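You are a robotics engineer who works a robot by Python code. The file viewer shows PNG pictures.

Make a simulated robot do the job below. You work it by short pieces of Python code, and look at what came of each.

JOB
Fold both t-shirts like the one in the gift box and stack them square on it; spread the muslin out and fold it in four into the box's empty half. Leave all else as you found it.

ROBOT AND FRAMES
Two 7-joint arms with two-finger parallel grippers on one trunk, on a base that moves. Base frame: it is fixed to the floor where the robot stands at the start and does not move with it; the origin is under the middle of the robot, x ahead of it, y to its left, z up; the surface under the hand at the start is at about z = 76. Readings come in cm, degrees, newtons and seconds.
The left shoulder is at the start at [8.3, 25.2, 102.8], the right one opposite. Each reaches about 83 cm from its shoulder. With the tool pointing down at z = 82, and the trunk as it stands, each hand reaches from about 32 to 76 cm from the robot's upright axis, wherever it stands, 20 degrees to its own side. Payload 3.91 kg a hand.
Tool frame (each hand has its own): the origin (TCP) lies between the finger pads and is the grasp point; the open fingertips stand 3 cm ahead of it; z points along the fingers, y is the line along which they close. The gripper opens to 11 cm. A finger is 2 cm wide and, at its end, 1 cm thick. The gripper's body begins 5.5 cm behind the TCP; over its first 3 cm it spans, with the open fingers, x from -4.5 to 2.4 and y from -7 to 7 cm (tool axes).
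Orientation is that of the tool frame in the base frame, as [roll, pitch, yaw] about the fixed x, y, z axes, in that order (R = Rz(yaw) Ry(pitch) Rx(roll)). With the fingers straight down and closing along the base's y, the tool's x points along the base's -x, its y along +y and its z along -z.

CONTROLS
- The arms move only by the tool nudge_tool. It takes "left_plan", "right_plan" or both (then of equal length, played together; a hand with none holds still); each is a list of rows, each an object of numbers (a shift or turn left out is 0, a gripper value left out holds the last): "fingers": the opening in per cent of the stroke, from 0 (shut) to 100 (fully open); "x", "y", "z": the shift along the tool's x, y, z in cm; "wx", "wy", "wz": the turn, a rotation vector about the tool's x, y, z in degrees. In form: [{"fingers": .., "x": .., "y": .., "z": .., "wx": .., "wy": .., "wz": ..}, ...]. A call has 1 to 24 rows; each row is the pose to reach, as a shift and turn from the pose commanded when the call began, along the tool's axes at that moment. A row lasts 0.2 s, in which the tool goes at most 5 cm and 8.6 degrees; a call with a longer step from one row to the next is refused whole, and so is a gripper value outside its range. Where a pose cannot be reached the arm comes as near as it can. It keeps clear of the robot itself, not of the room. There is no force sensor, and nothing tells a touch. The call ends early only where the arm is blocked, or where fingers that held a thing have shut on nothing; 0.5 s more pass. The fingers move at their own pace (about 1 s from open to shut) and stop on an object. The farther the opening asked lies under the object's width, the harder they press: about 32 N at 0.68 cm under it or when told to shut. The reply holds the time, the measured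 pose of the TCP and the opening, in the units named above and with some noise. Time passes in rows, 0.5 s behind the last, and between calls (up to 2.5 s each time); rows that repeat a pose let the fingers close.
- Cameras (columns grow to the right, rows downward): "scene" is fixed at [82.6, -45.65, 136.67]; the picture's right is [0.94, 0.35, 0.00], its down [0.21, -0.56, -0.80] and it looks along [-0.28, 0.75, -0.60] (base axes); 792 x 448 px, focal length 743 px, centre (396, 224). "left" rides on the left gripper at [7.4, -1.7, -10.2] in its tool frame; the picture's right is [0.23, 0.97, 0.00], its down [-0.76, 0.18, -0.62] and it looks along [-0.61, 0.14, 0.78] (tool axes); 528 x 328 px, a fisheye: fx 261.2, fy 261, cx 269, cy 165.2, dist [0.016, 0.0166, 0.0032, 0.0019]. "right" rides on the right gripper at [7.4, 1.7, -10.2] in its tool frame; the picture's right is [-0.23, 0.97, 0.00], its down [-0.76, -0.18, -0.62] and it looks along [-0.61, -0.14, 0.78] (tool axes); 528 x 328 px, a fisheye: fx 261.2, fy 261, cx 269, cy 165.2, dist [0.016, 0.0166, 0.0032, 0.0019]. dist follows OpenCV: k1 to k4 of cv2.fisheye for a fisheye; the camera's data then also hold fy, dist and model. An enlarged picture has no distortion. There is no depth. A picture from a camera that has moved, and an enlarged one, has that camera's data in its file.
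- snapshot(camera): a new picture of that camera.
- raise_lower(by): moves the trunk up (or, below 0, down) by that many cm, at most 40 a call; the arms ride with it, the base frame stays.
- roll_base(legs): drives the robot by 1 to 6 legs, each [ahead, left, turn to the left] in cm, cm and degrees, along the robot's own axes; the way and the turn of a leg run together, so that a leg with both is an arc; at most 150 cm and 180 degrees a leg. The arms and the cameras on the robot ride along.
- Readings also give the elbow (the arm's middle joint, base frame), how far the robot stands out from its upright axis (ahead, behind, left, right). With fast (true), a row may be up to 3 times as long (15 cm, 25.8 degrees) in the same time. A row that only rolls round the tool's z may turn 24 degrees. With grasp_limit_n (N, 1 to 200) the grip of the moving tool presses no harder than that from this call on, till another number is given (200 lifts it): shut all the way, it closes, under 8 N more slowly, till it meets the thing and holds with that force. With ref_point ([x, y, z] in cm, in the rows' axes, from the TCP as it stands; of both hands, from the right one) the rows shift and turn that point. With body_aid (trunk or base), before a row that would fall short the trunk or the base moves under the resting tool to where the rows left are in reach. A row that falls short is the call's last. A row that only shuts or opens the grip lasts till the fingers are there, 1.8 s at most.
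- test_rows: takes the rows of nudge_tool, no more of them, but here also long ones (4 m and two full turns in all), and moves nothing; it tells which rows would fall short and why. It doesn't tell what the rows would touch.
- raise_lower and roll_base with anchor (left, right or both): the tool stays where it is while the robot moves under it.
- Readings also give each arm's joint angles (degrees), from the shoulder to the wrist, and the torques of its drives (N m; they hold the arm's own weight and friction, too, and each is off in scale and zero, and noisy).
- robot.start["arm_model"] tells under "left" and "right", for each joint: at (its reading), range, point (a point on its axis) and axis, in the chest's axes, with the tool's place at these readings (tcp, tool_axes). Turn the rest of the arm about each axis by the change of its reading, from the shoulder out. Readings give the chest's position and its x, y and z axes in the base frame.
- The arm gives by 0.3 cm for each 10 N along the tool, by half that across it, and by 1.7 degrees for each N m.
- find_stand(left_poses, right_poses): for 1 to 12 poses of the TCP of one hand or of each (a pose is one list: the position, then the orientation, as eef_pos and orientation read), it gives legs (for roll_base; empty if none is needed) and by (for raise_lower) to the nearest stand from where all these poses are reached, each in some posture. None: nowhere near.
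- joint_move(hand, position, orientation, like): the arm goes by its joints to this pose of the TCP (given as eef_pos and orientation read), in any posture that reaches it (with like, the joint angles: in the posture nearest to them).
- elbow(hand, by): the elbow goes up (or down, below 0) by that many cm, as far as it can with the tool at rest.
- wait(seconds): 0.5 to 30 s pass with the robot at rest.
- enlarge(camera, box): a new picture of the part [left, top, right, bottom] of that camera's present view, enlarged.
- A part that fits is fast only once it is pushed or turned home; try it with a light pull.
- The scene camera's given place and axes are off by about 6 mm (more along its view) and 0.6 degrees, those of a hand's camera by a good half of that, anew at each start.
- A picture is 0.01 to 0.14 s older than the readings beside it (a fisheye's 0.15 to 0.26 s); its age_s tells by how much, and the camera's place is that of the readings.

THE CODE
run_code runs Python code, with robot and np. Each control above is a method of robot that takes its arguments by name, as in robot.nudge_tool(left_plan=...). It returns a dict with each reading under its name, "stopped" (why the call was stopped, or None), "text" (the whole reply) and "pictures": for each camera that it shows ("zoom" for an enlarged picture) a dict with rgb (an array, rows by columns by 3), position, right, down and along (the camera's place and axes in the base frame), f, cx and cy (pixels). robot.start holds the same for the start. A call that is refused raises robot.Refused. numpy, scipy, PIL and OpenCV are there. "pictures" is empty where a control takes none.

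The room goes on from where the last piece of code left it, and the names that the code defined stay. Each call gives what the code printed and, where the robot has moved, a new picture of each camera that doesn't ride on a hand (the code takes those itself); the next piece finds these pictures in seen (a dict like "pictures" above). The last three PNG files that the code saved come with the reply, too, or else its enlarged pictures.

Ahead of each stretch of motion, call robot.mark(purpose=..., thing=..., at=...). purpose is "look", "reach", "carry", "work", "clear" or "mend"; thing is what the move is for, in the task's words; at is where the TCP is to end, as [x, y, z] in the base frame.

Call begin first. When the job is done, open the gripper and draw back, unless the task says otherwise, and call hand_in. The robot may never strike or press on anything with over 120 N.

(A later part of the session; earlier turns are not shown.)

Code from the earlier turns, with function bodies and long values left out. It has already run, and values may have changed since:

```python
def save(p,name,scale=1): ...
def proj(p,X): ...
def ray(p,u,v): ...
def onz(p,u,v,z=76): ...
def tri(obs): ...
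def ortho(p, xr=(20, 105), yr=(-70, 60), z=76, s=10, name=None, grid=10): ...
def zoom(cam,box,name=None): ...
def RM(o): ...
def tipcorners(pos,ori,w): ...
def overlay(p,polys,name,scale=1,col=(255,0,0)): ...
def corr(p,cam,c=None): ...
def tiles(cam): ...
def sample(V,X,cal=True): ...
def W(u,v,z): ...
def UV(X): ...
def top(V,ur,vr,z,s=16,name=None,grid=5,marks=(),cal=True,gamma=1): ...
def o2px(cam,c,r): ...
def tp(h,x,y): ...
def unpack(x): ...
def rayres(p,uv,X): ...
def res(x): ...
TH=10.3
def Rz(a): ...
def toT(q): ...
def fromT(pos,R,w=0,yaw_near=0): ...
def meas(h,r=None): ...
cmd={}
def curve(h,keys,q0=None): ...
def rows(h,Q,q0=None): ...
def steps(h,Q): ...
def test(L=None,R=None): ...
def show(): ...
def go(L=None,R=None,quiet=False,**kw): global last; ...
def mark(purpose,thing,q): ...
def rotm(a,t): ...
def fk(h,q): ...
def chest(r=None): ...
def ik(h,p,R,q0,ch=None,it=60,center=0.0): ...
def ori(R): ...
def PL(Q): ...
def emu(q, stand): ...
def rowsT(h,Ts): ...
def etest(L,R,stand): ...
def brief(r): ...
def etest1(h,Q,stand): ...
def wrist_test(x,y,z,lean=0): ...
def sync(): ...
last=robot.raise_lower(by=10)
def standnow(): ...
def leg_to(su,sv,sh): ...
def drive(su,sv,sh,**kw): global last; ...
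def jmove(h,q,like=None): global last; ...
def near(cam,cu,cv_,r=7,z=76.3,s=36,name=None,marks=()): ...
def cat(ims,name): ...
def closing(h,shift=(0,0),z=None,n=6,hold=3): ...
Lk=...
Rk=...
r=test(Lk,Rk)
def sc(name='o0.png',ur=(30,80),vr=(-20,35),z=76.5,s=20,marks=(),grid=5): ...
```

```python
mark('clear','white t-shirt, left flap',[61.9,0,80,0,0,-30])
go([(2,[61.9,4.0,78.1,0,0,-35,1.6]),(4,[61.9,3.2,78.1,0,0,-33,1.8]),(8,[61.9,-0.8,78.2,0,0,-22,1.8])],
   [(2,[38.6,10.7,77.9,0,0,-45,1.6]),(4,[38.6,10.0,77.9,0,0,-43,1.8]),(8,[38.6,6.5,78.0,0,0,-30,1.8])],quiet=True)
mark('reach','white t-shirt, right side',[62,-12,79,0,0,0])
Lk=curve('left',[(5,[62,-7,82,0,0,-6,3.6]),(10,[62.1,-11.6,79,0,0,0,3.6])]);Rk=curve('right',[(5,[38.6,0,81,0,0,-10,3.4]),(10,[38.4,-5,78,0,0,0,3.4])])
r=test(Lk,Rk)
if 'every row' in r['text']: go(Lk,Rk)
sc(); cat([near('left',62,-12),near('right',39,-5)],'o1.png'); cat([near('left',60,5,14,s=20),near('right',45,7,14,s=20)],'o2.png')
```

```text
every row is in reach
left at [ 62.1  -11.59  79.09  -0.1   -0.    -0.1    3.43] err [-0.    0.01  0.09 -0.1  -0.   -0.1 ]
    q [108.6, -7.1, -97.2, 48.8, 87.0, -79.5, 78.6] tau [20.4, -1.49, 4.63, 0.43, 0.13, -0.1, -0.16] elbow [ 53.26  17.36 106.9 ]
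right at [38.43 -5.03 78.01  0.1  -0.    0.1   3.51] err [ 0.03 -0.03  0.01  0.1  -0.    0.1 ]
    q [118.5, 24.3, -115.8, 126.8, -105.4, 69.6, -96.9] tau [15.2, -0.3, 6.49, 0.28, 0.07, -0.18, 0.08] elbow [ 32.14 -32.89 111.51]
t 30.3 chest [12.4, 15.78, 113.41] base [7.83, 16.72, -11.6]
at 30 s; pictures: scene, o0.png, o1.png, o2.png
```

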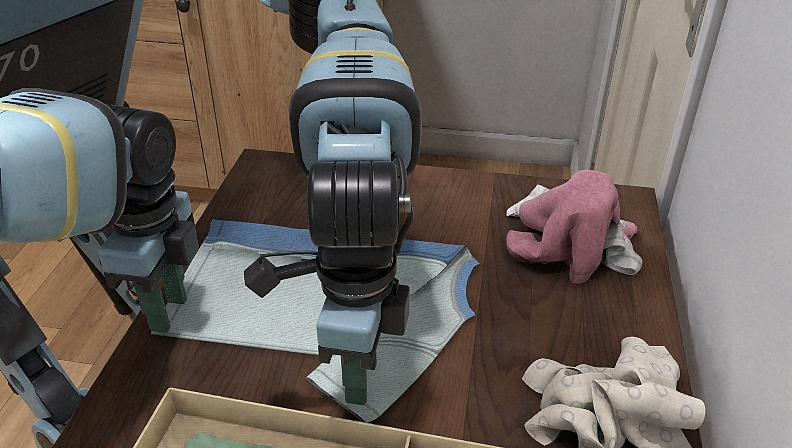

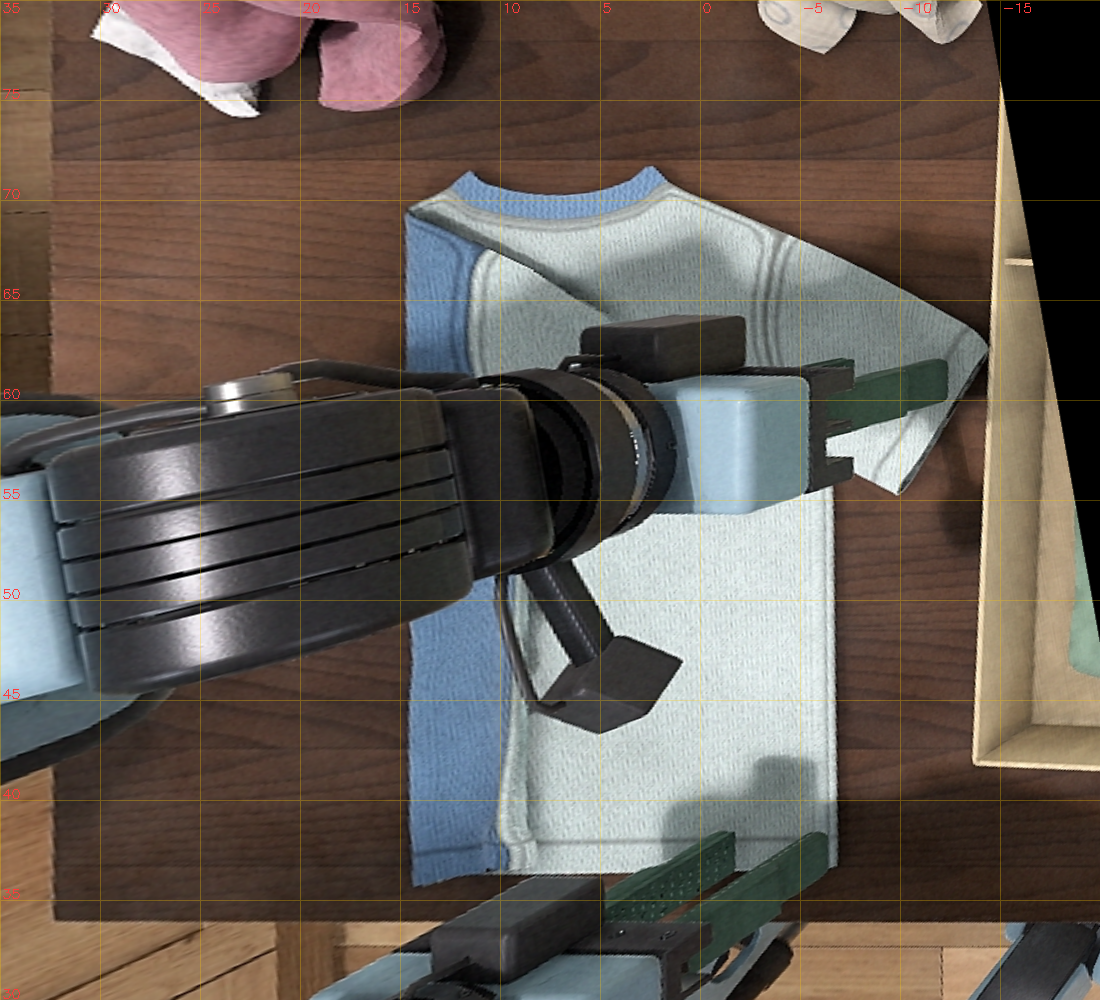

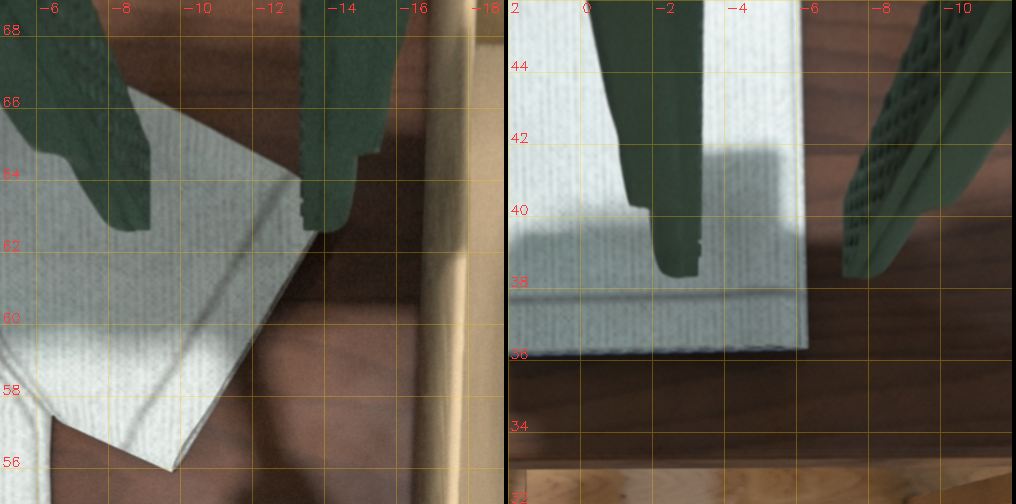

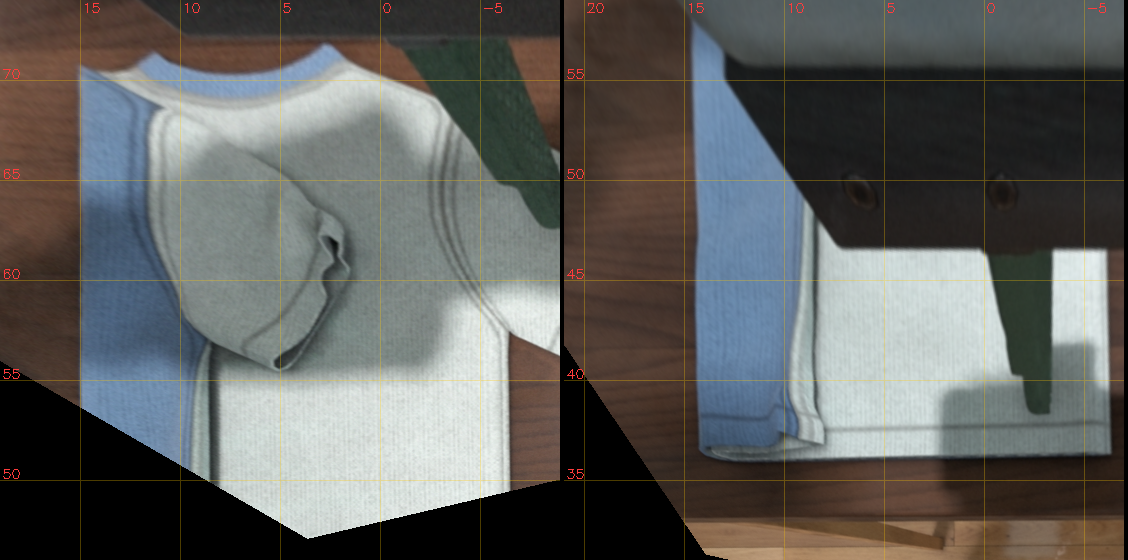

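```python
go([(3,[62.1,-12.2,76.9,0,0,0,3.8]),(6,[62.1,-12.2,76.0,0,0,0,3.8])],[(3,[38.6,-5.05,76.6,0,0,0,3.4]),(6,[38.6,-5.05,75.72,0,0,0,3.4])])
go(closing('left',(0,1.5)),closing('right',(0,1.4)))
cat([near('left',62,-11),near('right',39,-4)],'o1.png'); sc();
```

```text
left at [ 62.05 -12.15  76.13  -0.1   -0.1   -0.1    3.73] err [-0.05  0.05  0.13 -0.1  -0.1  -0.1 ]
    q [105.3, -10.2, -97.7, 42.3, 85.5, -77.4, 75.7] tau [19.22, -2.63, 3.51, 0.71, 0.24, -0.29, -0.1] elbow [ 51.92  16.08 105.11]
right at [38.6  -5.02 75.9   0.    0.   -0.1   3.48] err [ 0.    0.03  0.18  0.    0.   -0.1 ]
    q [115.9, 23.8, -117.2, 124.6, -108.2, 68.3, -97.3] tau [13.74, 0.56, 5.71, 0.74, -0.1, -0.28, 0.07] elbow [ 32.27 -32.71 110.1 ]
t 31.8 chest [12.35, 15.78, 113.43] base [7.83, 16.71, -11.6]
left at [ 62.07 -10.74  76.17   0.     0.    -0.1    0.46] err [-0.03 -0.04  0.17  0.    0.   -0.1 ]
    q [105.6, -6.1, -97.6, 49.0, 84.8, -77.4, 78.6] tau [19.39, -1.11, 3.92, 0.53, 0.24, -0.38, -0.13] elbow [ 53.27  17.96 105.1 ]
right at [38.63 -3.75 75.93 -0.   -0.3   0.2   0.46] err [ 0.03 -0.1   0.21 -0.   -0.3   0.2 ]
    q [115.4, 21.4, -116.6, 124.3, -108.5, 69.2, -95.2] tau [13.29, -1.01, 6.08, 0.83, -0.05, -0.41, 0.1] elbow [ 33.07 -31.61 109.81]
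t 33.6 chest [12.36, 15.76, 113.41] base [7.83, 16.71, -11.6]
at 34 s; pictures: scene, o1.png, o0.png
```

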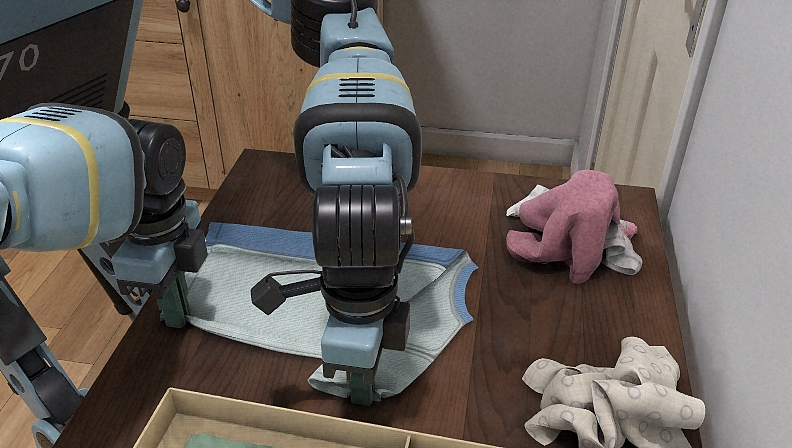

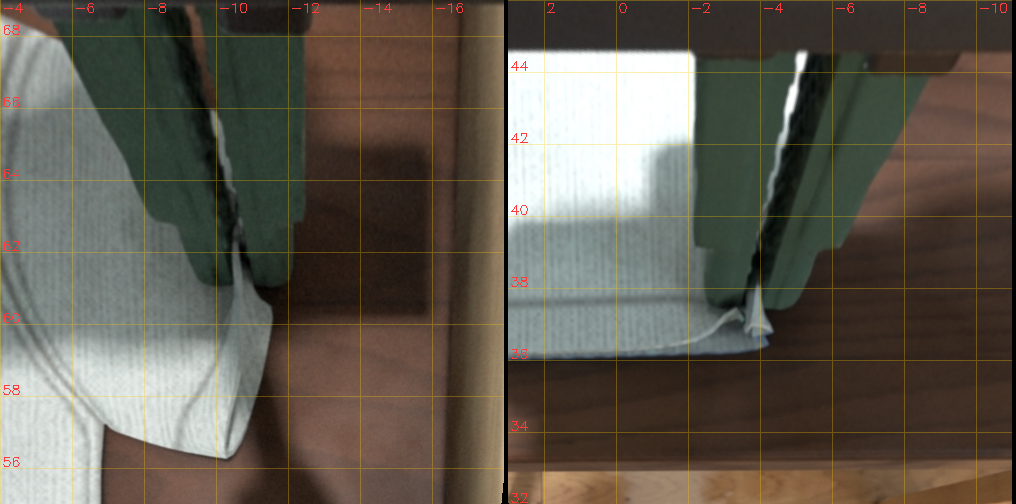

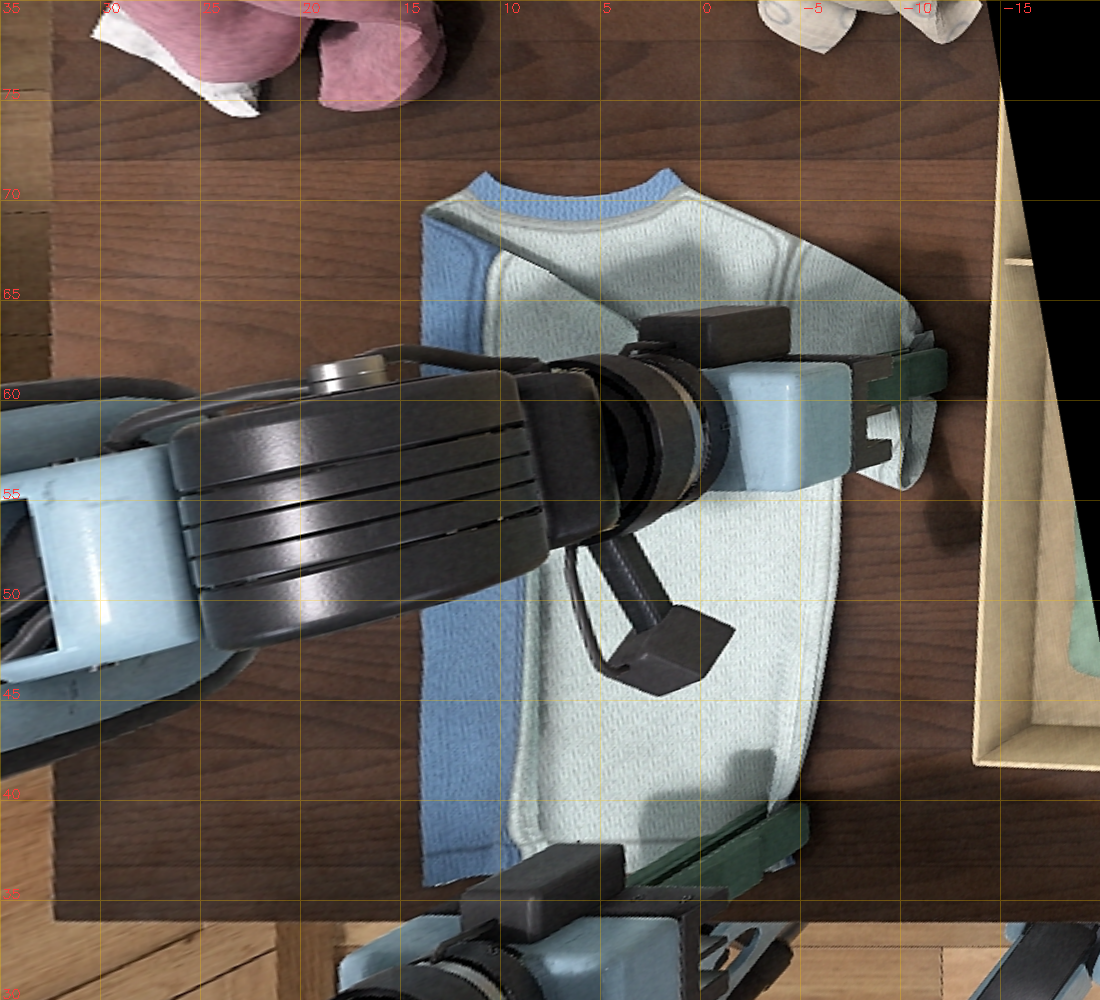

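```python
mark('work','white t-shirt, fold right side',[62.1,9.4,78.3,0,0,35])
Lk=curve('left',[(4,[62.1,-8.9,80.5,0,0,3,0]),(10,[62.1,-0.8,85.3,0,0,17,0]),(16,[62.1,7.6,81.3,0,0,31,0]),(20,[62.1,9.4,78.5,0,0,35,0])])
Rk=curve('right',[(4,[38.6,-3.1,78.0,0,0,5,0]),(10,[38.6,-0.4,80.0,0,0,22,0]),(16,[38.6,2.3,78.8,0,0,37,0]),(20,[38.6,2.9,77.6,0,0,41,0])])
r=test(Lk,Rk)
if 'every row' in r['text']: go(Lk,Rk)
sc(); zoom('scene',[140,150,500,370],'z1.png'); cat([near('left',62,6,10,s=26),near('right',40,4,7)],'o1.png')
```

```text
every row is in reach
left at [62.07  9.42 78.51  0.24 -0.36 34.9   0.43] err [-0.03  0.02  0.01  0.24 -0.36 -0.1 ]
    q [97.4, 52.8, -92.5, 110.1, 78.2, -42.4, 78.5] tau [15.2, 1.51, 7.56, 2.82, 0.26, 0.21, -0.16] elbow [ 54.88  51.01 104.52]
right at [38.64  2.9  77.59  0.04  0.08 41.1   0.43] err [ 0.04 -0.   -0.01  0.04  0.08  0.1 ]
    q [108.9, -16.5, -116.6, 99.6, -97.3, 108.7, -81.6] tau [13.84, -1.91, 6.81, 0.12, 0.13, 0.44, 0.04] elbow [ 40.09 -11.07 106.3 ]
t 38.2 chest [12.4, 15.78, 113.39] base [7.83, 16.72, -11.6]
at 38 s; pictures: scene, o0.png, z1.png, o1.png
```

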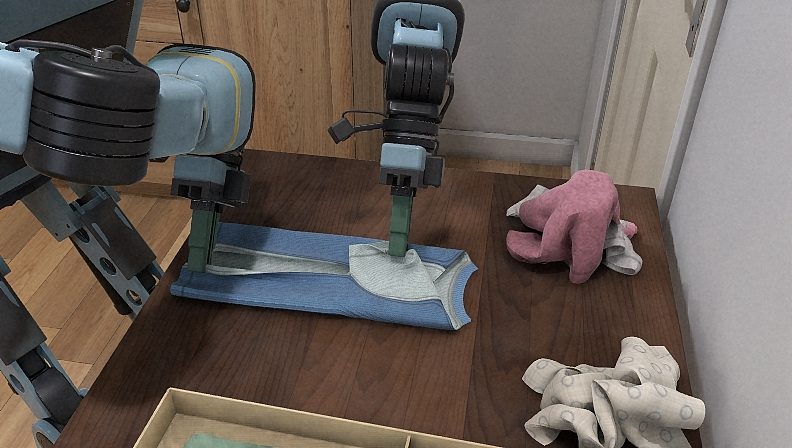

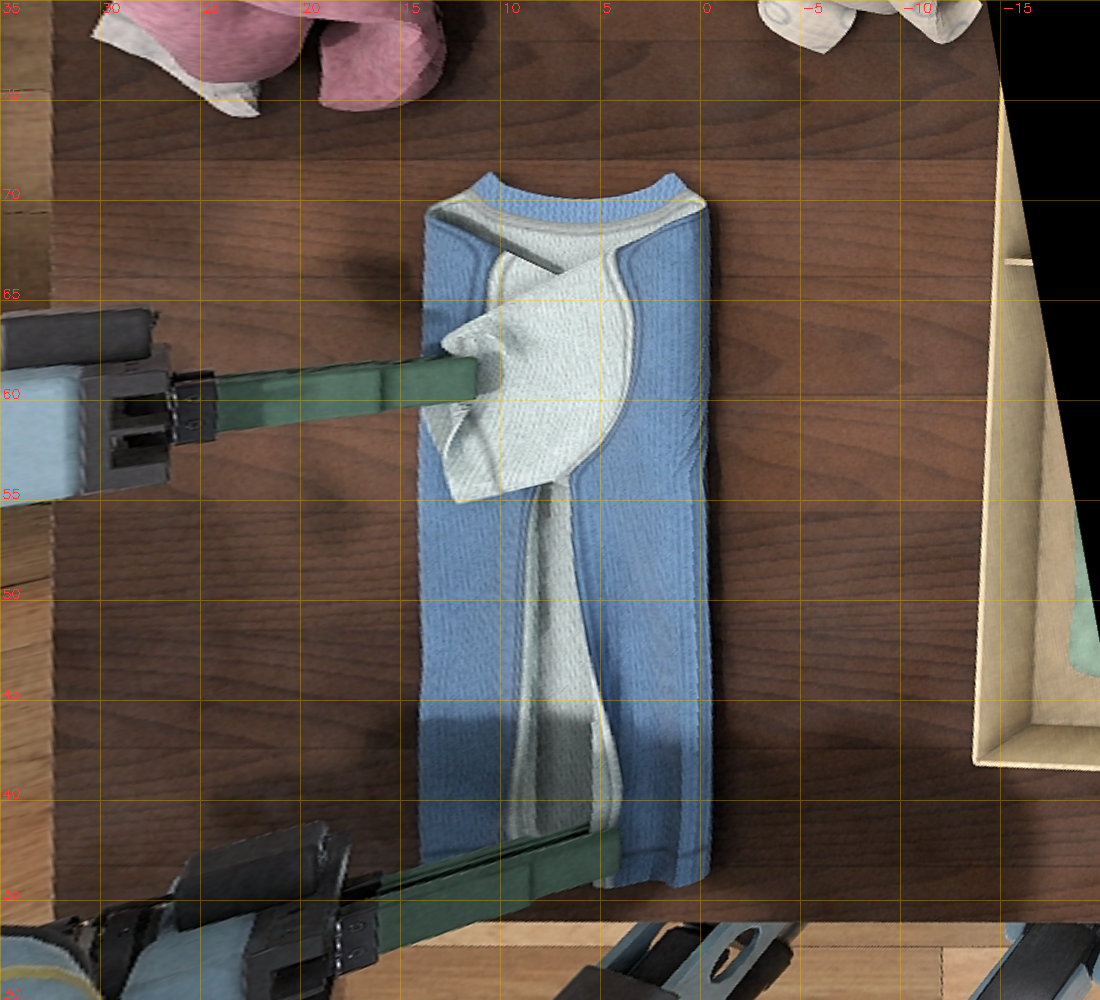

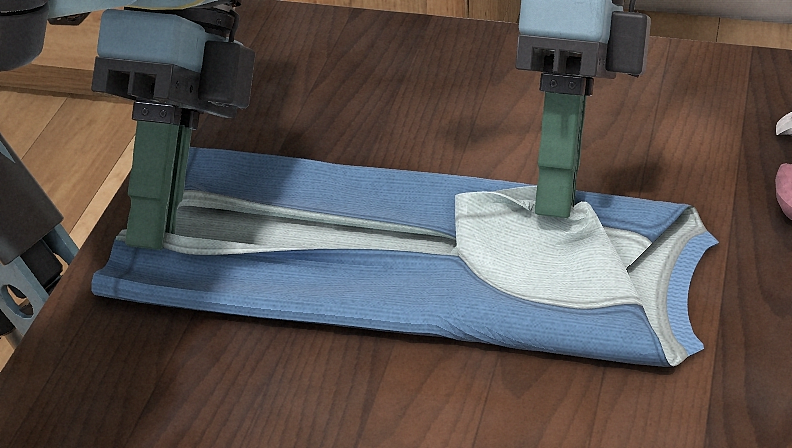

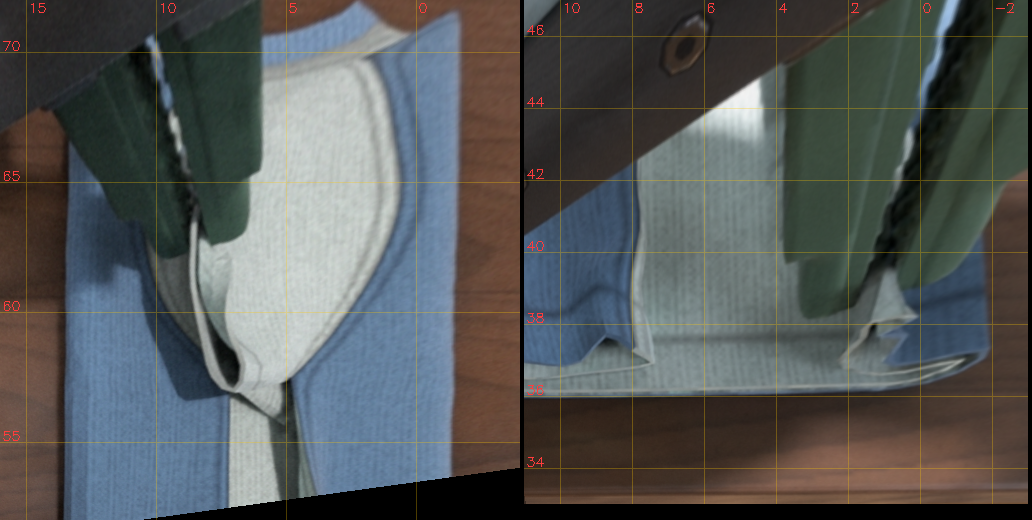

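```python
mark('clear','white t-shirt, right flap',[58,15,86,0,0,0])
Lk=curve('left',[(2,[62.1,9.5,78.7,0,0,35,1.6]),(4,[62.1,10.2,78.7,0,0,33,1.8]),(7,[62.1,12.8,79.0,0,0,24,1.8]),(14,[56,14,86,-35,0,5,3.6])])
Rk=curve('right',[(2,[38.6,3.1,77.9,0,0,40,1.6]),(4,[38.6,3.9,77.9,0,0,36,1.8]),(7,[38.6,6.8,78.1,0,0,24,1.8]),(14,[39,-1,85,35,0,0,3.6])])
r=test(Lk,Rk)
if 'every row' in r['text']: go(Lk,Rk)
sc()
HL=[[45,13,85,-60,0,6,3],[37.5,11.6,76,-90,0,6,3],[53,11.6,90,-90,8,6,0],[67,11.6,78,-90,20,6,0],[70,11.6,79,-90,10,6,0]]
HR=[[40,0,85,60,0,-6,3],[37.5,1.4,76,90,0,-6,3],[53,1.4,90,90,8,-6,0],[67,1.4,78,90,20,-6,0],[70,1.4,79,90,10,-6,0]]
for s_ in [(*standnow(),0),(6,6.5,0,0),(9,6.5,0,0),(11,6.5,0,0),(13,6.5,0,0)]:
    print(s_,brief(etest(HL,HR,s_)))
```

```text
every row is in reach
left at [ 56.    13.99  86.03 -35.1   -0.22   4.91   3.54] err [ 0.   -0.01  0.03 -0.1  -0.22 -0.09]
    q [116.2, 45.5, -96.4, 122.2, 83.9, -79.3, 64.2] tau [14.83, -0.39, 7.04, 0.64, 0.32, -0.16, -0.06] elbow [ 57.85  46.51 111.29]
right at [39.   -1.03 85.   35.1   0.2  -0.11  3.54] err [ 0.   -0.03  0.    0.1   0.2  -0.11]
    q [115.7, 20.9, -98.7, 127.6, -97.2, 83.6, -130.0] tau [15.55, -0.26, 7.39, -0.65, 0.05, 0.07, 0.12] elbow [ 33.55 -31.2  110.78]
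t 41.5 chest [12.41, 15.77, 113.36] base [7.83, 16.71, -11.6]
(np.float64(10.691604861613833), np.float64(15.040697639508464), np.float64(-21.9), 0) right hand would fall short: row 3, 4, 5 (row 3: joint 7 at its end (1 is at the shoulder); short by 19.8 cm and 8.0 degrees
(6, 6.5, 0, 0) left hand would fall short: row 4, 5 (row 4: the arm is stretched; short by 1.7 cm and 1.0 degrees; the last pose is in reach with the trunk moved by -5.0 cm | right hand would fall short: row 3, 4, 5 (row 3: joint 7 at its end (1 is at the shoulder); short by 14.6 cm and 6.0 degrees; the last pose is in reach with the trunk moved by -5.0 cm
(9, 6.5, 0, 0) right hand would fall short: row 3, 4, 5 (row 3: joint 7 at its end (1 is at the shoulder); short by 11.9 cm and 4.0 degrees
(11, 6.5, 0, 0) right hand would fall short: row 3, 4, 5 (row 3: joint 7 at its end (1 is at the shoulder); short by 10.1 cm and 4.0 degrees
(13, 6.5, 0, 0) right hand would fall short: row 3, 4, 5 (row 3: joint 7 at its end (1 is at the shoulder); short by 8.1 cm and 4.0 degrees
at 41 s; pictures: scene, o0.png
```

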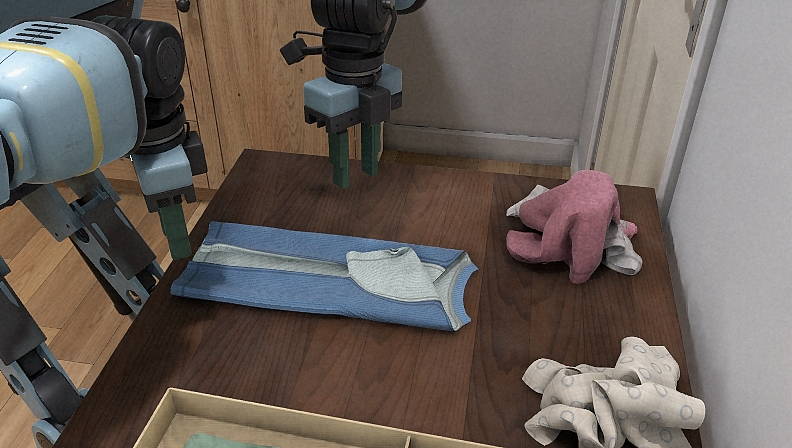

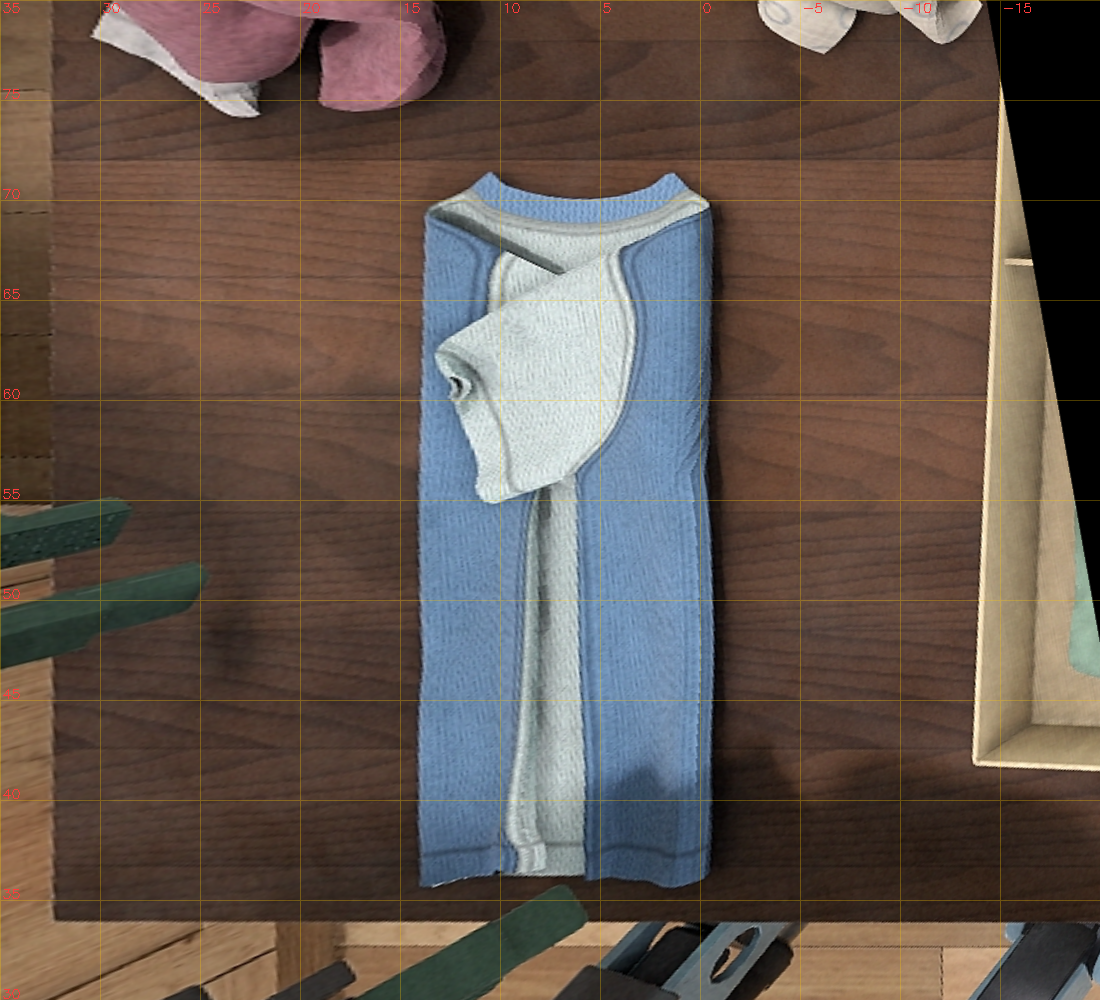

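```python
def chest_at(stand):
    cp,cR=chest(); bx,by,bh=last['robot x, y, heading']; M=Rz(stand[2]+TH-bh)
    return M@(cp-[bx,by,0])+W(stand[0],stand[1],0),M@cR
qa=np.array(last['right_joint angles'])
ch=chest_at((10,6.5,0))
for tgt in ([37.5,1.4,82,90,0,-6,3],[40,-5,84,90,0,-6,3]):
    p,R_=toT(tgt)
    a,e,m,Ps=ik('right',p,R_,[115,25,-105,127,80,-80,0],ch=ch,center=0.3); print(a,e,m)
    T=[fk('right',qa+(a-qa)*t) for t in np.linspace(0,1,9)]
    print(np.array([UV(ch[1]@t[0]+ch[0]) for t in T]).T)
    print(np.array([UV(ch[1]@(t[0]+3*t[1][:,2])+ch[0])[2] for t in T]), np.array([UV(ch[1]@(t[0]+t[1]@[7.4,1.7,-10.2])+ch[0])[2] for t in T]))
print('left tcp at new stand',UV(ch[1]@fk('left',last['left_joint angles'])[0]+ch[0]))
```

```text
[ 111.62   24.11 -103.74  137.43   71.49  -77.92   25.23] 0.00575820523921263 6.571863635403616
[[ 42.23  33.53  28.41  28.34  32.36  37.64  41.09  40.9   37.5 ]
 [  2.17   6.15  10.46  14.73  17.95  18.76  16.12   9.88   1.09]
 [ 88.02  89.99  95.31 100.72 103.03 100.74  94.9   88.51  84.98]]
[ 85.02  87.37  93.6   99.94 102.68 100.09  93.38  86.04  82.  ] [ 98.24 101.41 106.96 110.56 109.12 103.22  96.59  93.16  94.35]
[ 115.71   39.18 -103.21  141.16   76.14  -76.4    13.15] 0.009995701500544 2.8350771380008837
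[[ 42.23  34.09  29.71  30.56  35.55  41.63  45.36  44.69  40.  ]
 [  2.17   5.37   9.19  12.88  15.12  14.58  10.6    3.53  -5.31]
 [ 88.02  90.24  95.77 101.39 103.91 101.86  96.28  90.19  86.98]]
[ 85.02  87.62  94.05 100.59 103.53 101.18  94.74  87.7   84.  ] [ 98.24 101.62 107.34 111.36 110.59 105.3   98.88  95.28  96.35]
left tcp at new stand [52.38 22.67 89.05]
at 41 s; pictures: none, as the robot has not moved
```

```python
mark('reach','white t-shirt, hem',[37.5,1.4,82,90,0,-6])
drive(9,6.5,0)
try:
    jmove('right',[39,-1,83,90,0,-6,3.6],[111.6,24,-103.7,137,71.5,-78,25])
except robot.Refused as e: print('refused',e)
```

```text
leg [-0.  -8.8 21.9]
None
stand [9.1  6.68 0.5 ]
left at [ 51.29  23.26  85.98 -12.3   -2.08   4.54   3.54] err [0. 0. 0. 0. 0. 0.]
    q [116.1, 45.5, -96.4, 122.2, 83.9, -79.3, 64.2] tau [15.34, -0.66, 6.82, 0.93, 0.25, -0.25, -0.14] elbow [ 40.44  54.05 111.29]
right at [41.38  2.86 84.99 57.7   0.22 -0.02  3.54] err [0. 0. 0. 0. 0. 0.]
    q [115.7, 20.8, -98.7, 127.5, -97.2, 83.7, -129.8] tau [15.13, 0.41, 7.79, 0.14, -0.01, -0.07, -0.02] elbow [ 48.05 -27.02 110.79]
t 43.3 chest [12.31, 9.18, 113.34] base [7.76, 8.2, 10.8]
left at [ 51.28  23.27  85.99 -12.3   -2.08   4.54   3.54] err [-0.02  0.01  0.01  0.    0.    0.  ]
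    q [116.1, 45.5, -96.5, 122.2, 83.8, -79.2, 64.2] tau [14.52, -0.38, 6.98, 1.02, 0.22, -0.15, -0.08] elbow [ 40.4   53.93 111.3 ]
right at [38.97 -1.02 83.02 90.09 -0.19 -6.1   3.54] err [-0.03 -0.02  0.02  0.09 -0.19 -0.1 ]
    q [118.7, 30.7, -107.9, 138.1, 75.1, -72.2, 19.9] tau [14.83, -0.49, 6.61, 0.02, -0.05, -0.09, 0.15] elbow [ 46.02 -32.54 112.  ]
t 48.6 chest [12.28, 9.16, 113.38] base [7.76, 8.18, 10.9]
at 49 s; pictures: scene
```

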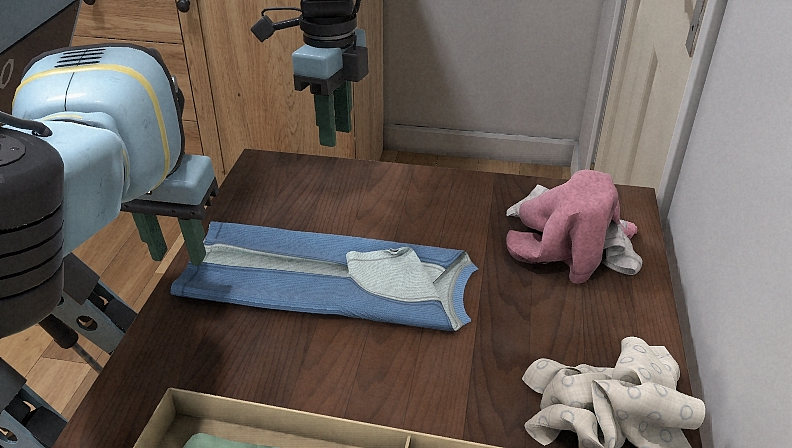

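```python
Lk=curve('left',[(10,[39,14,81,-82,0,6,3.6]),(14,[37.4,12.0,78.5,-90,0,6,3.6])]);Rk=curve('right',[(10,[37.6,0.8,80,90,0,-6,3.6]),(14,[37.4,1.2,78.5,90,0,-6,3.6])])
print(steps('left',Lk)); r=test(Lk,Rk)
if 'every row' in r['text'] and steps('left',Lk)[1]<8.6: go(Lk,Rk)
else:
    Lk=curve('left',[(12,[39,14,81,-78,0,6,3.6]),(17,[37.4,12.0,78.5,-90,0,6,3.6])]);Rk=curve('right',[(12,[37.6,0.8,80,90,0,-6,3.6]),(17,[37.4,1.2,78.5,90,0,-6,3.6])])
    print(steps('left',Lk)); r=test(Lk,Rk)
    if 'every row' in r['text']: go(Lk,Rk)
cat([near('left',38,10,z=76.6),near('right',38,3,z=76.6)],'o1.png')
for lean in (6,3,0):
    a=np.array(HL[1:]);b=np.array(HR[1:]);a[:,5]=lean;b[:,5]=-lean;test(a,b)
```

```text
(np.float64(2.1945690585704036), np.float64(9.758755731077096))
every row is in reach
(np.float64(1.8323319190380816), np.float64(7.491094284278703))
every row is in reach
left at [ 37.39  12.07  78.54 -89.9   -0.01   6.     3.54] err [-0.01  0.07  0.04  0.1  -0.01 -0.  ]
    q [108.8, 24.0, -108.2, 133.6, 66.3, -74.7, 22.7] tau [13.43, -0.37, 5.56, 2.66, 0.32, -0.14, -0.2] elbow [ 46.08  43.35 106.7 ]
right at [37.38  1.16 78.51 90.19 -0.18 -6.    3.54] err [-0.02 -0.04  0.01  0.19 -0.18 -0.  ]
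    q [112.1, 24.6, -111.6, 135.0, 66.1, -71.8, 25.0] tau [14.14, -0.06, 6.58, 1.92, -0.16, 0.03, 0.06] elbow [ 47.   -29.37 108.29]
t 52.3 chest [12.26, 9.17, 113.45] base [7.76, 8.18, 10.9]
every row is in reach
every row is in reach
every row is in reach
at 52 s; pictures: scene, o1.png
```

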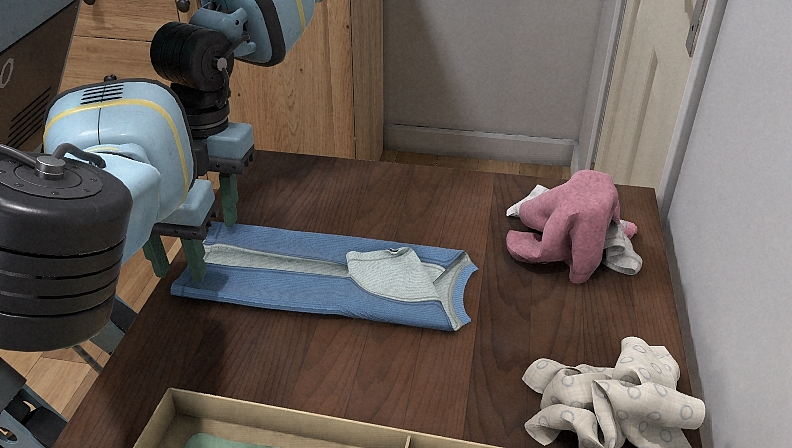

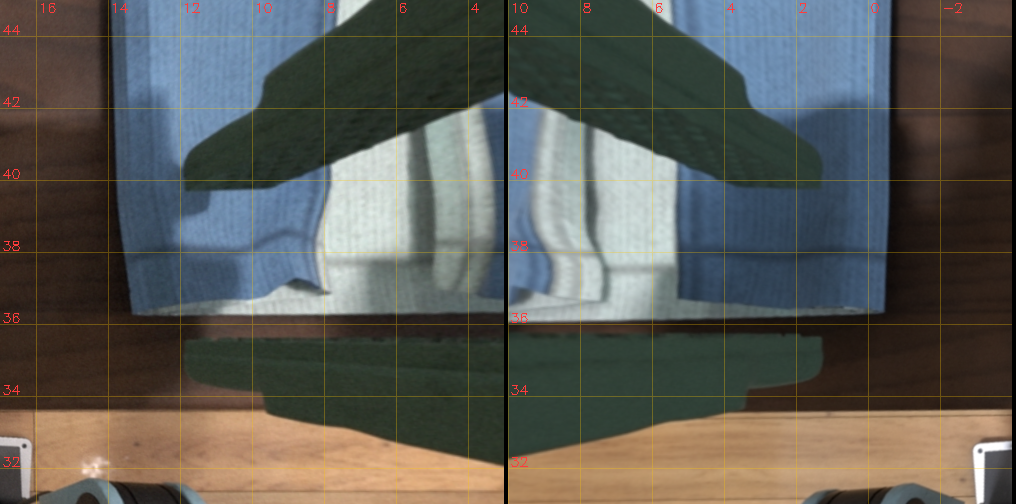

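```python
go([(3,[37.7,11.5,76.9,-90,0,4,3.8]),(6,[37.7,11.5,76.03,-90,0,4,3.8])],[(3,[37.7,1.5,76.7,90,0,-4,3.8]),(6,[37.7,1.5,75.8,90,0,-4,3.8])])
go(closing('left',(1.5,0)),closing('right',(1.5,0)))
cat([near('left',39,10,z=76.6),near('right',39,3,z=76.6)],'o1.png'); sc();
```

```text
left at [ 37.7   11.5   76.36 -89.88  -0.51   4.1    3.83] err [-0.   -0.    0.33  0.12 -0.51  0.1 ]
    q [106.7, 21.2, -110.0, 129.9, 64.3, -75.3, 22.8] tau [12.32, -0.7, 4.38, 2.4, 0.03, -0.08, -0.09] elbow [ 46.31  41.8  105.41]
right at [37.69  1.51 76.07 90.19 -0.39 -4.1   3.83] err [-0.01  0.01  0.27  0.19 -0.39 -0.1 ]
    q [109.5, 22.2, -113.5, 131.2, 63.9, -72.1, 24.7] tau [13.15, -0.76, 5.0, 0.89, -0.09, 0.15, 0.02] elbow [ 47.22 -28.13 106.8 ]
t 53.8 chest [12.21, 9.14, 113.48] base [7.76, 8.18, 10.9]
left at [ 38.93  11.42  76.4  -90.     0.     4.3    0.43] err [-0.27 -0.08  0.37  0.    0.    0.3 ]
    q [107.2, 21.9, -109.3, 127.9, 66.1, -74.2, 19.7] tau [12.88, 1.14, 3.57, 0.67, -0.09, -0.54, -0.19] elbow [ 46.28  42.2  105.69]
right at [39.    1.52 76.1  90.1   0.01 -4.2   0.49] err [-0.2   0.02  0.3   0.1   0.01 -0.2 ]
    q [110.0, 23.0, -112.9, 129.1, 65.9, -71.1, 21.6] tau [13.85, 0.85, 4.81, -0.26, -0.31, -0.42, 0.07] elbow [ 47.17 -28.5  107.1 ]
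t 55.6 chest [12.17, 9.13, 113.47] base [7.76, 8.18, 10.9]
at 56 s; pictures: scene, o1.png, o0.png
```

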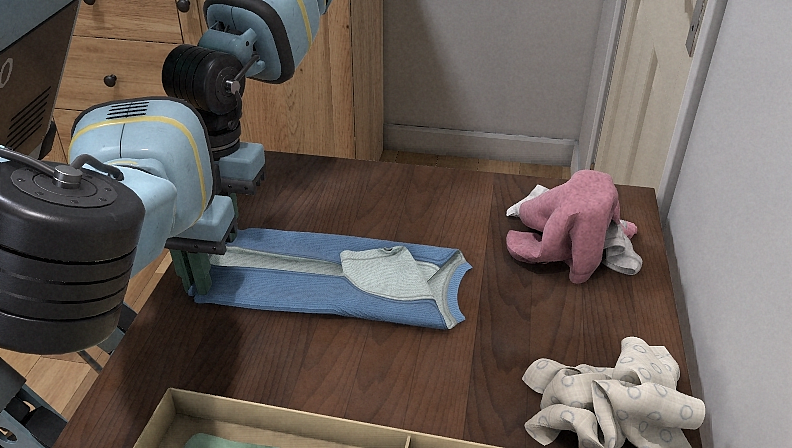

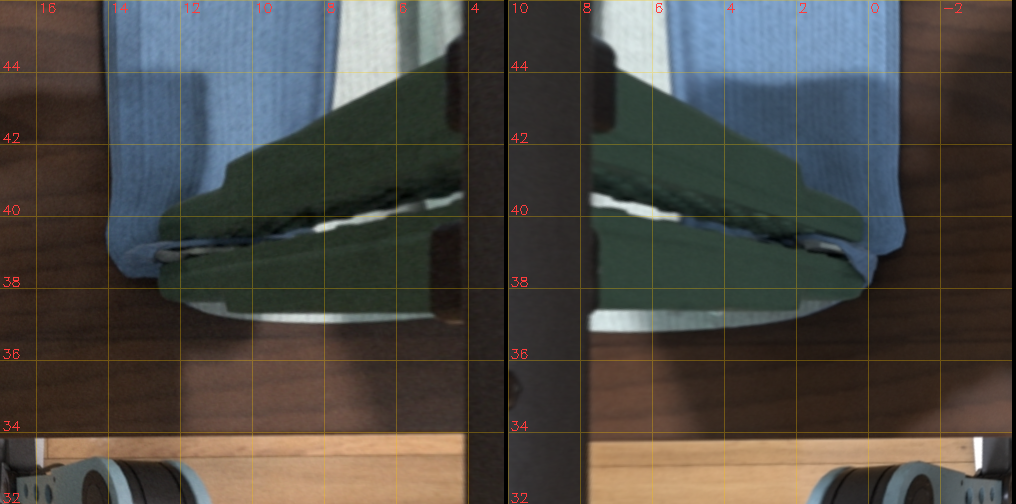

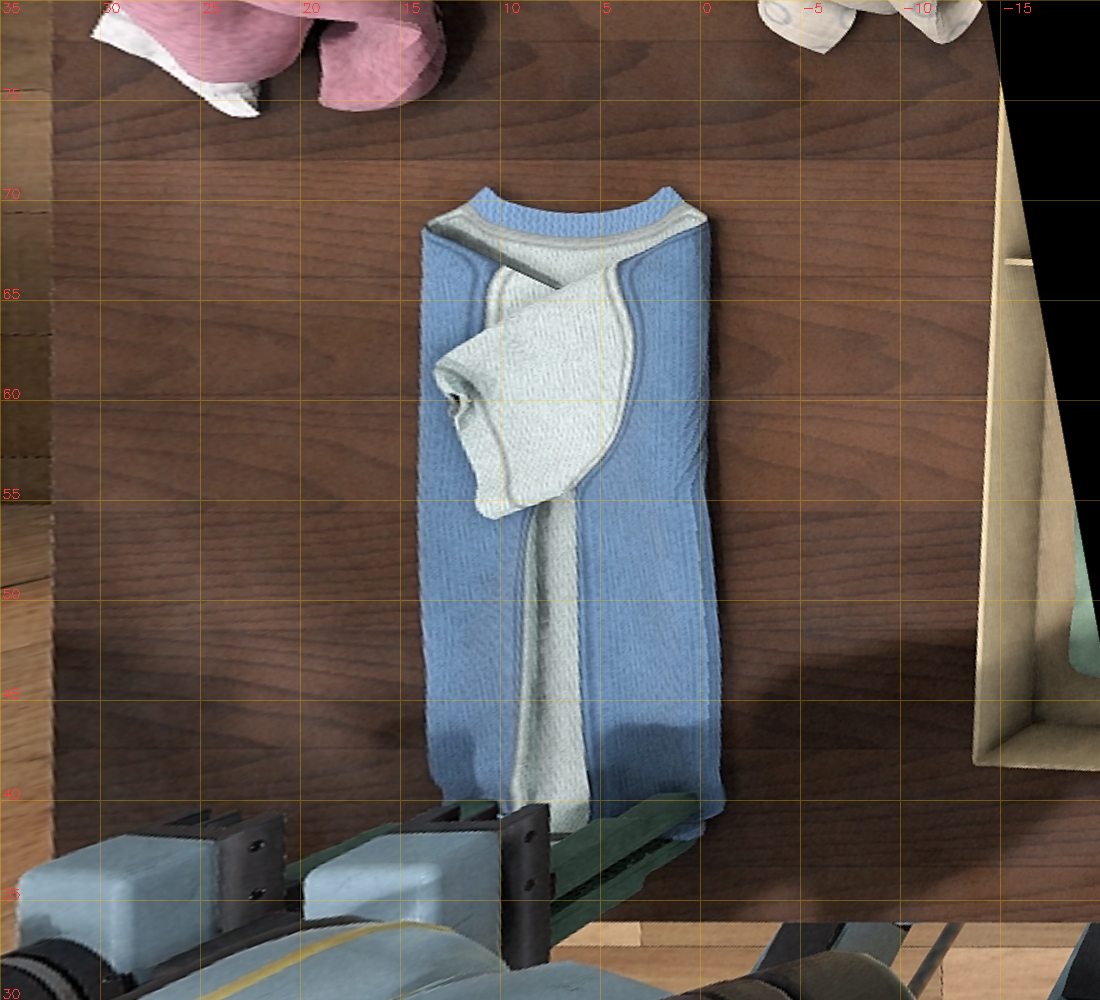

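```python
mark('work','white t-shirt, fold in half',[66,1.5,78.7,90,22,-4])
def half(v,yaw,lv,dz=0): return [(4,[41,v,80.5+dz,yaw,1,lv,0]),(8,[46,v,86+dz,yaw,5,lv,0]),(12,[52.4,v,88.6+dz,yaw,10,lv,0]),(16,[59,v,86+dz,yaw,16,lv,0]),(20,[64.3,v,81.3+dz,yaw,21,lv,0]),(24,[66,v,78.7+dz,yaw,23,lv,0])]
Lk=curve('left',half(11.5,-90,4,0.1));Rk=curve('right',half(1.5,90,-4,-0.1))
r=test(Lk,Rk)
if 'every row' in r['text']: go(Lk,Rk)
sc(); zoom('scene',[280,170,500,370],'z1.png'); cat([near('left',62,8,11,z=77.5,s=24),near('right',62,5,11,z=77.5,s=24)],'o1.png')
```

```text
every row is in reach
left at [ 65.97  11.55  78.82 -89.82  23.05   4.18   0.41] err [-0.03  0.05  0.02  0.18  0.05  0.18]
    q [106.3, -5.8, -95.4, 25.4, 104.1, -95.5, -59.5] tau [21.94, -0.8, 2.99, 0.84, 0.48, -0.68, -0.19] elbow [ 47.33  26.05 105.61]
right at [65.99  1.51 78.62 90.18 23.08 -3.83  0.49] err [-0.01  0.01  0.02  0.18  0.08  0.17]
    q [107.2, -0.9, -98.3, 32.5, 107.2, -93.8, -56.8] tau [22.58, -0.47, 4.76, -0.73, 0.21, -0.47, 0.02] elbow [ 48.29 -14.46 105.79]
t 61.2 chest [12.29, 9.18, 113.36] base [7.76, 8.18, 10.9]
at 61 s; pictures: scene, o0.png, z1.png, o1.png
```

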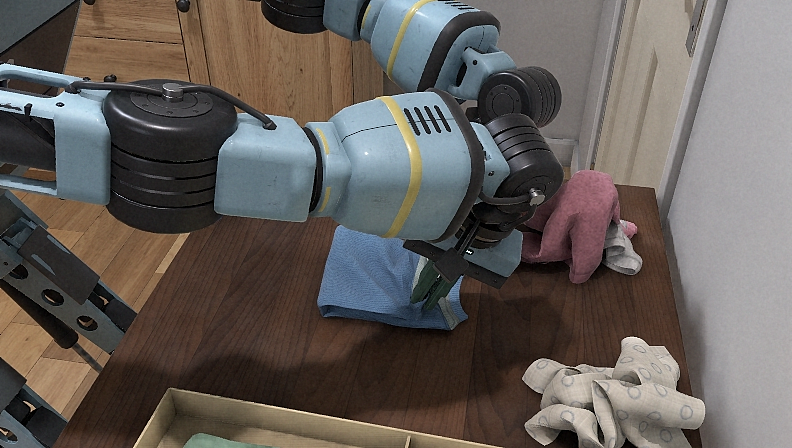

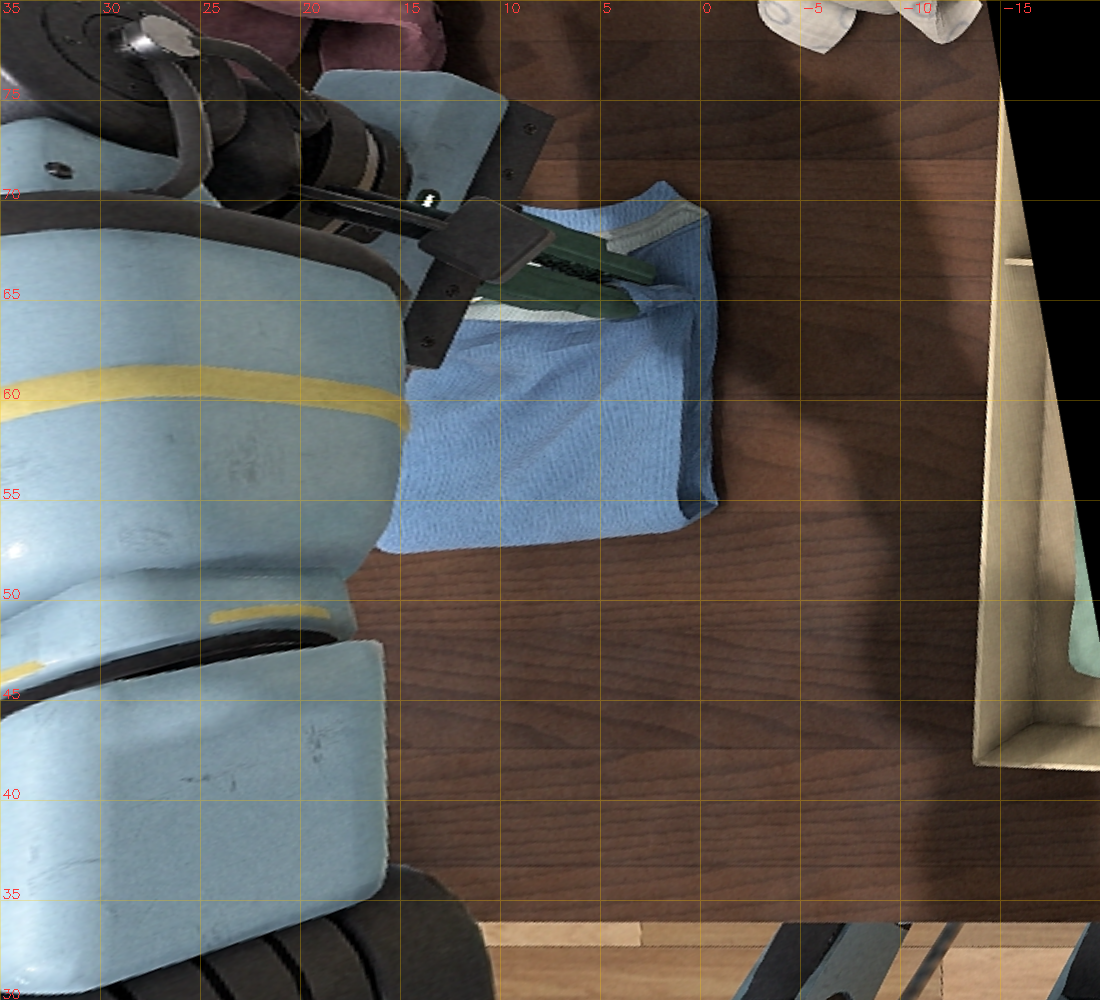

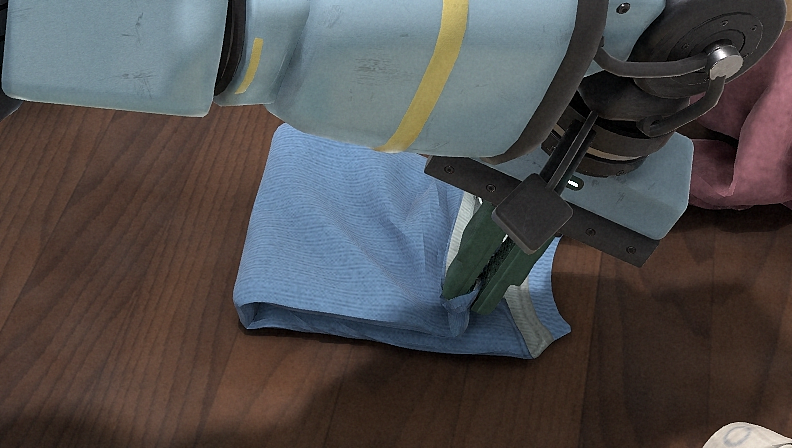

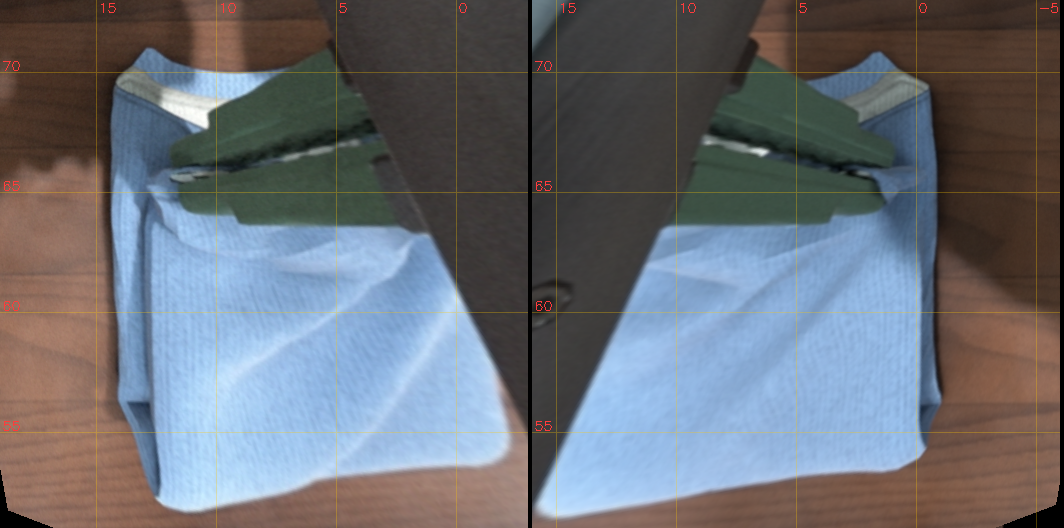

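```python
mark('clear','white t-shirt, hem',[70,1.5,80,90,10,-4])
go([(2,[66.1,11.5,78.9,-90,22,4,1.6]),(4,[66.8,11.5,78.9,-90,19,4,1.8]),(8,[69.8,11.5,79.1,-90,9,4,1.8])],
   [(2,[66.1,1.5,78.7,90,22,-4,1.6]),(4,[66.8,1.5,78.7,90,19,-4,1.8]),(8,[69.8,1.5,78.9,90,9,-4,1.8])],quiet=True)
mark('reach','folded white t-shirt',[54.5,6.6,82,90,0,0])
Lk=curve('left',[(4,[68.5,13,85,-86,3,4,2.5]),(16,[62,27,97,-20,0,0,5])]);Rk=curve('right',[(4,[68,1.5,84,90,3,-4,2.5]),(10,[59,3.5,85,90,0,-1,5.5]),(16,[54.5,6.6,82,90,0,0,5.5])])
print(steps('left',Lk)); r=test(Lk,Rk)
if 'every row' in r['text']: go(Lk,Rk)
sc(); zoom('scene',[280,170,500,370],'z1.png'); cat([near('left',62,6.5,12,z=77.5,s=24),near('right',60,6.5,12,z=77.5,s=24)],'o1.png')
```

```text
(np.float64(2.178452861449769), np.float64(7.886906169507599))
every row is in reach
left at [ 62.01  27.06  97.04 -20.1    0.16   0.15   5.  ] err [ 0.01  0.06  0.04 -0.1   0.16  0.15]
    q [132.7, 38.3, -99.6, 95.3, 101.7, -88.6, 35.0] tau [18.17, -1.11, 7.35, -0.65, 0.19, -0.35, -0.17] elbow [ 42.15  50.68 119.1 ]
right at [54.46  6.57 81.94 89.9  -0.1   0.1   5.59] err [-0.04 -0.03 -0.06 -0.1  -0.1   0.1 ]
    q [119.4, 12.7, -106.4, 97.4, 89.4, -74.0, -4.7] tau [18.42, 0.2, 7.97, -1.13, -0.05, -0.04, 0.02] elbow [ 48.95 -22.52 112.5 ]
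t 67.0 chest [12.29, 9.17, 113.37] base [7.76, 8.18, 10.9]
at 67 s; pictures: scene, o0.png, z1.png, o1.png
```

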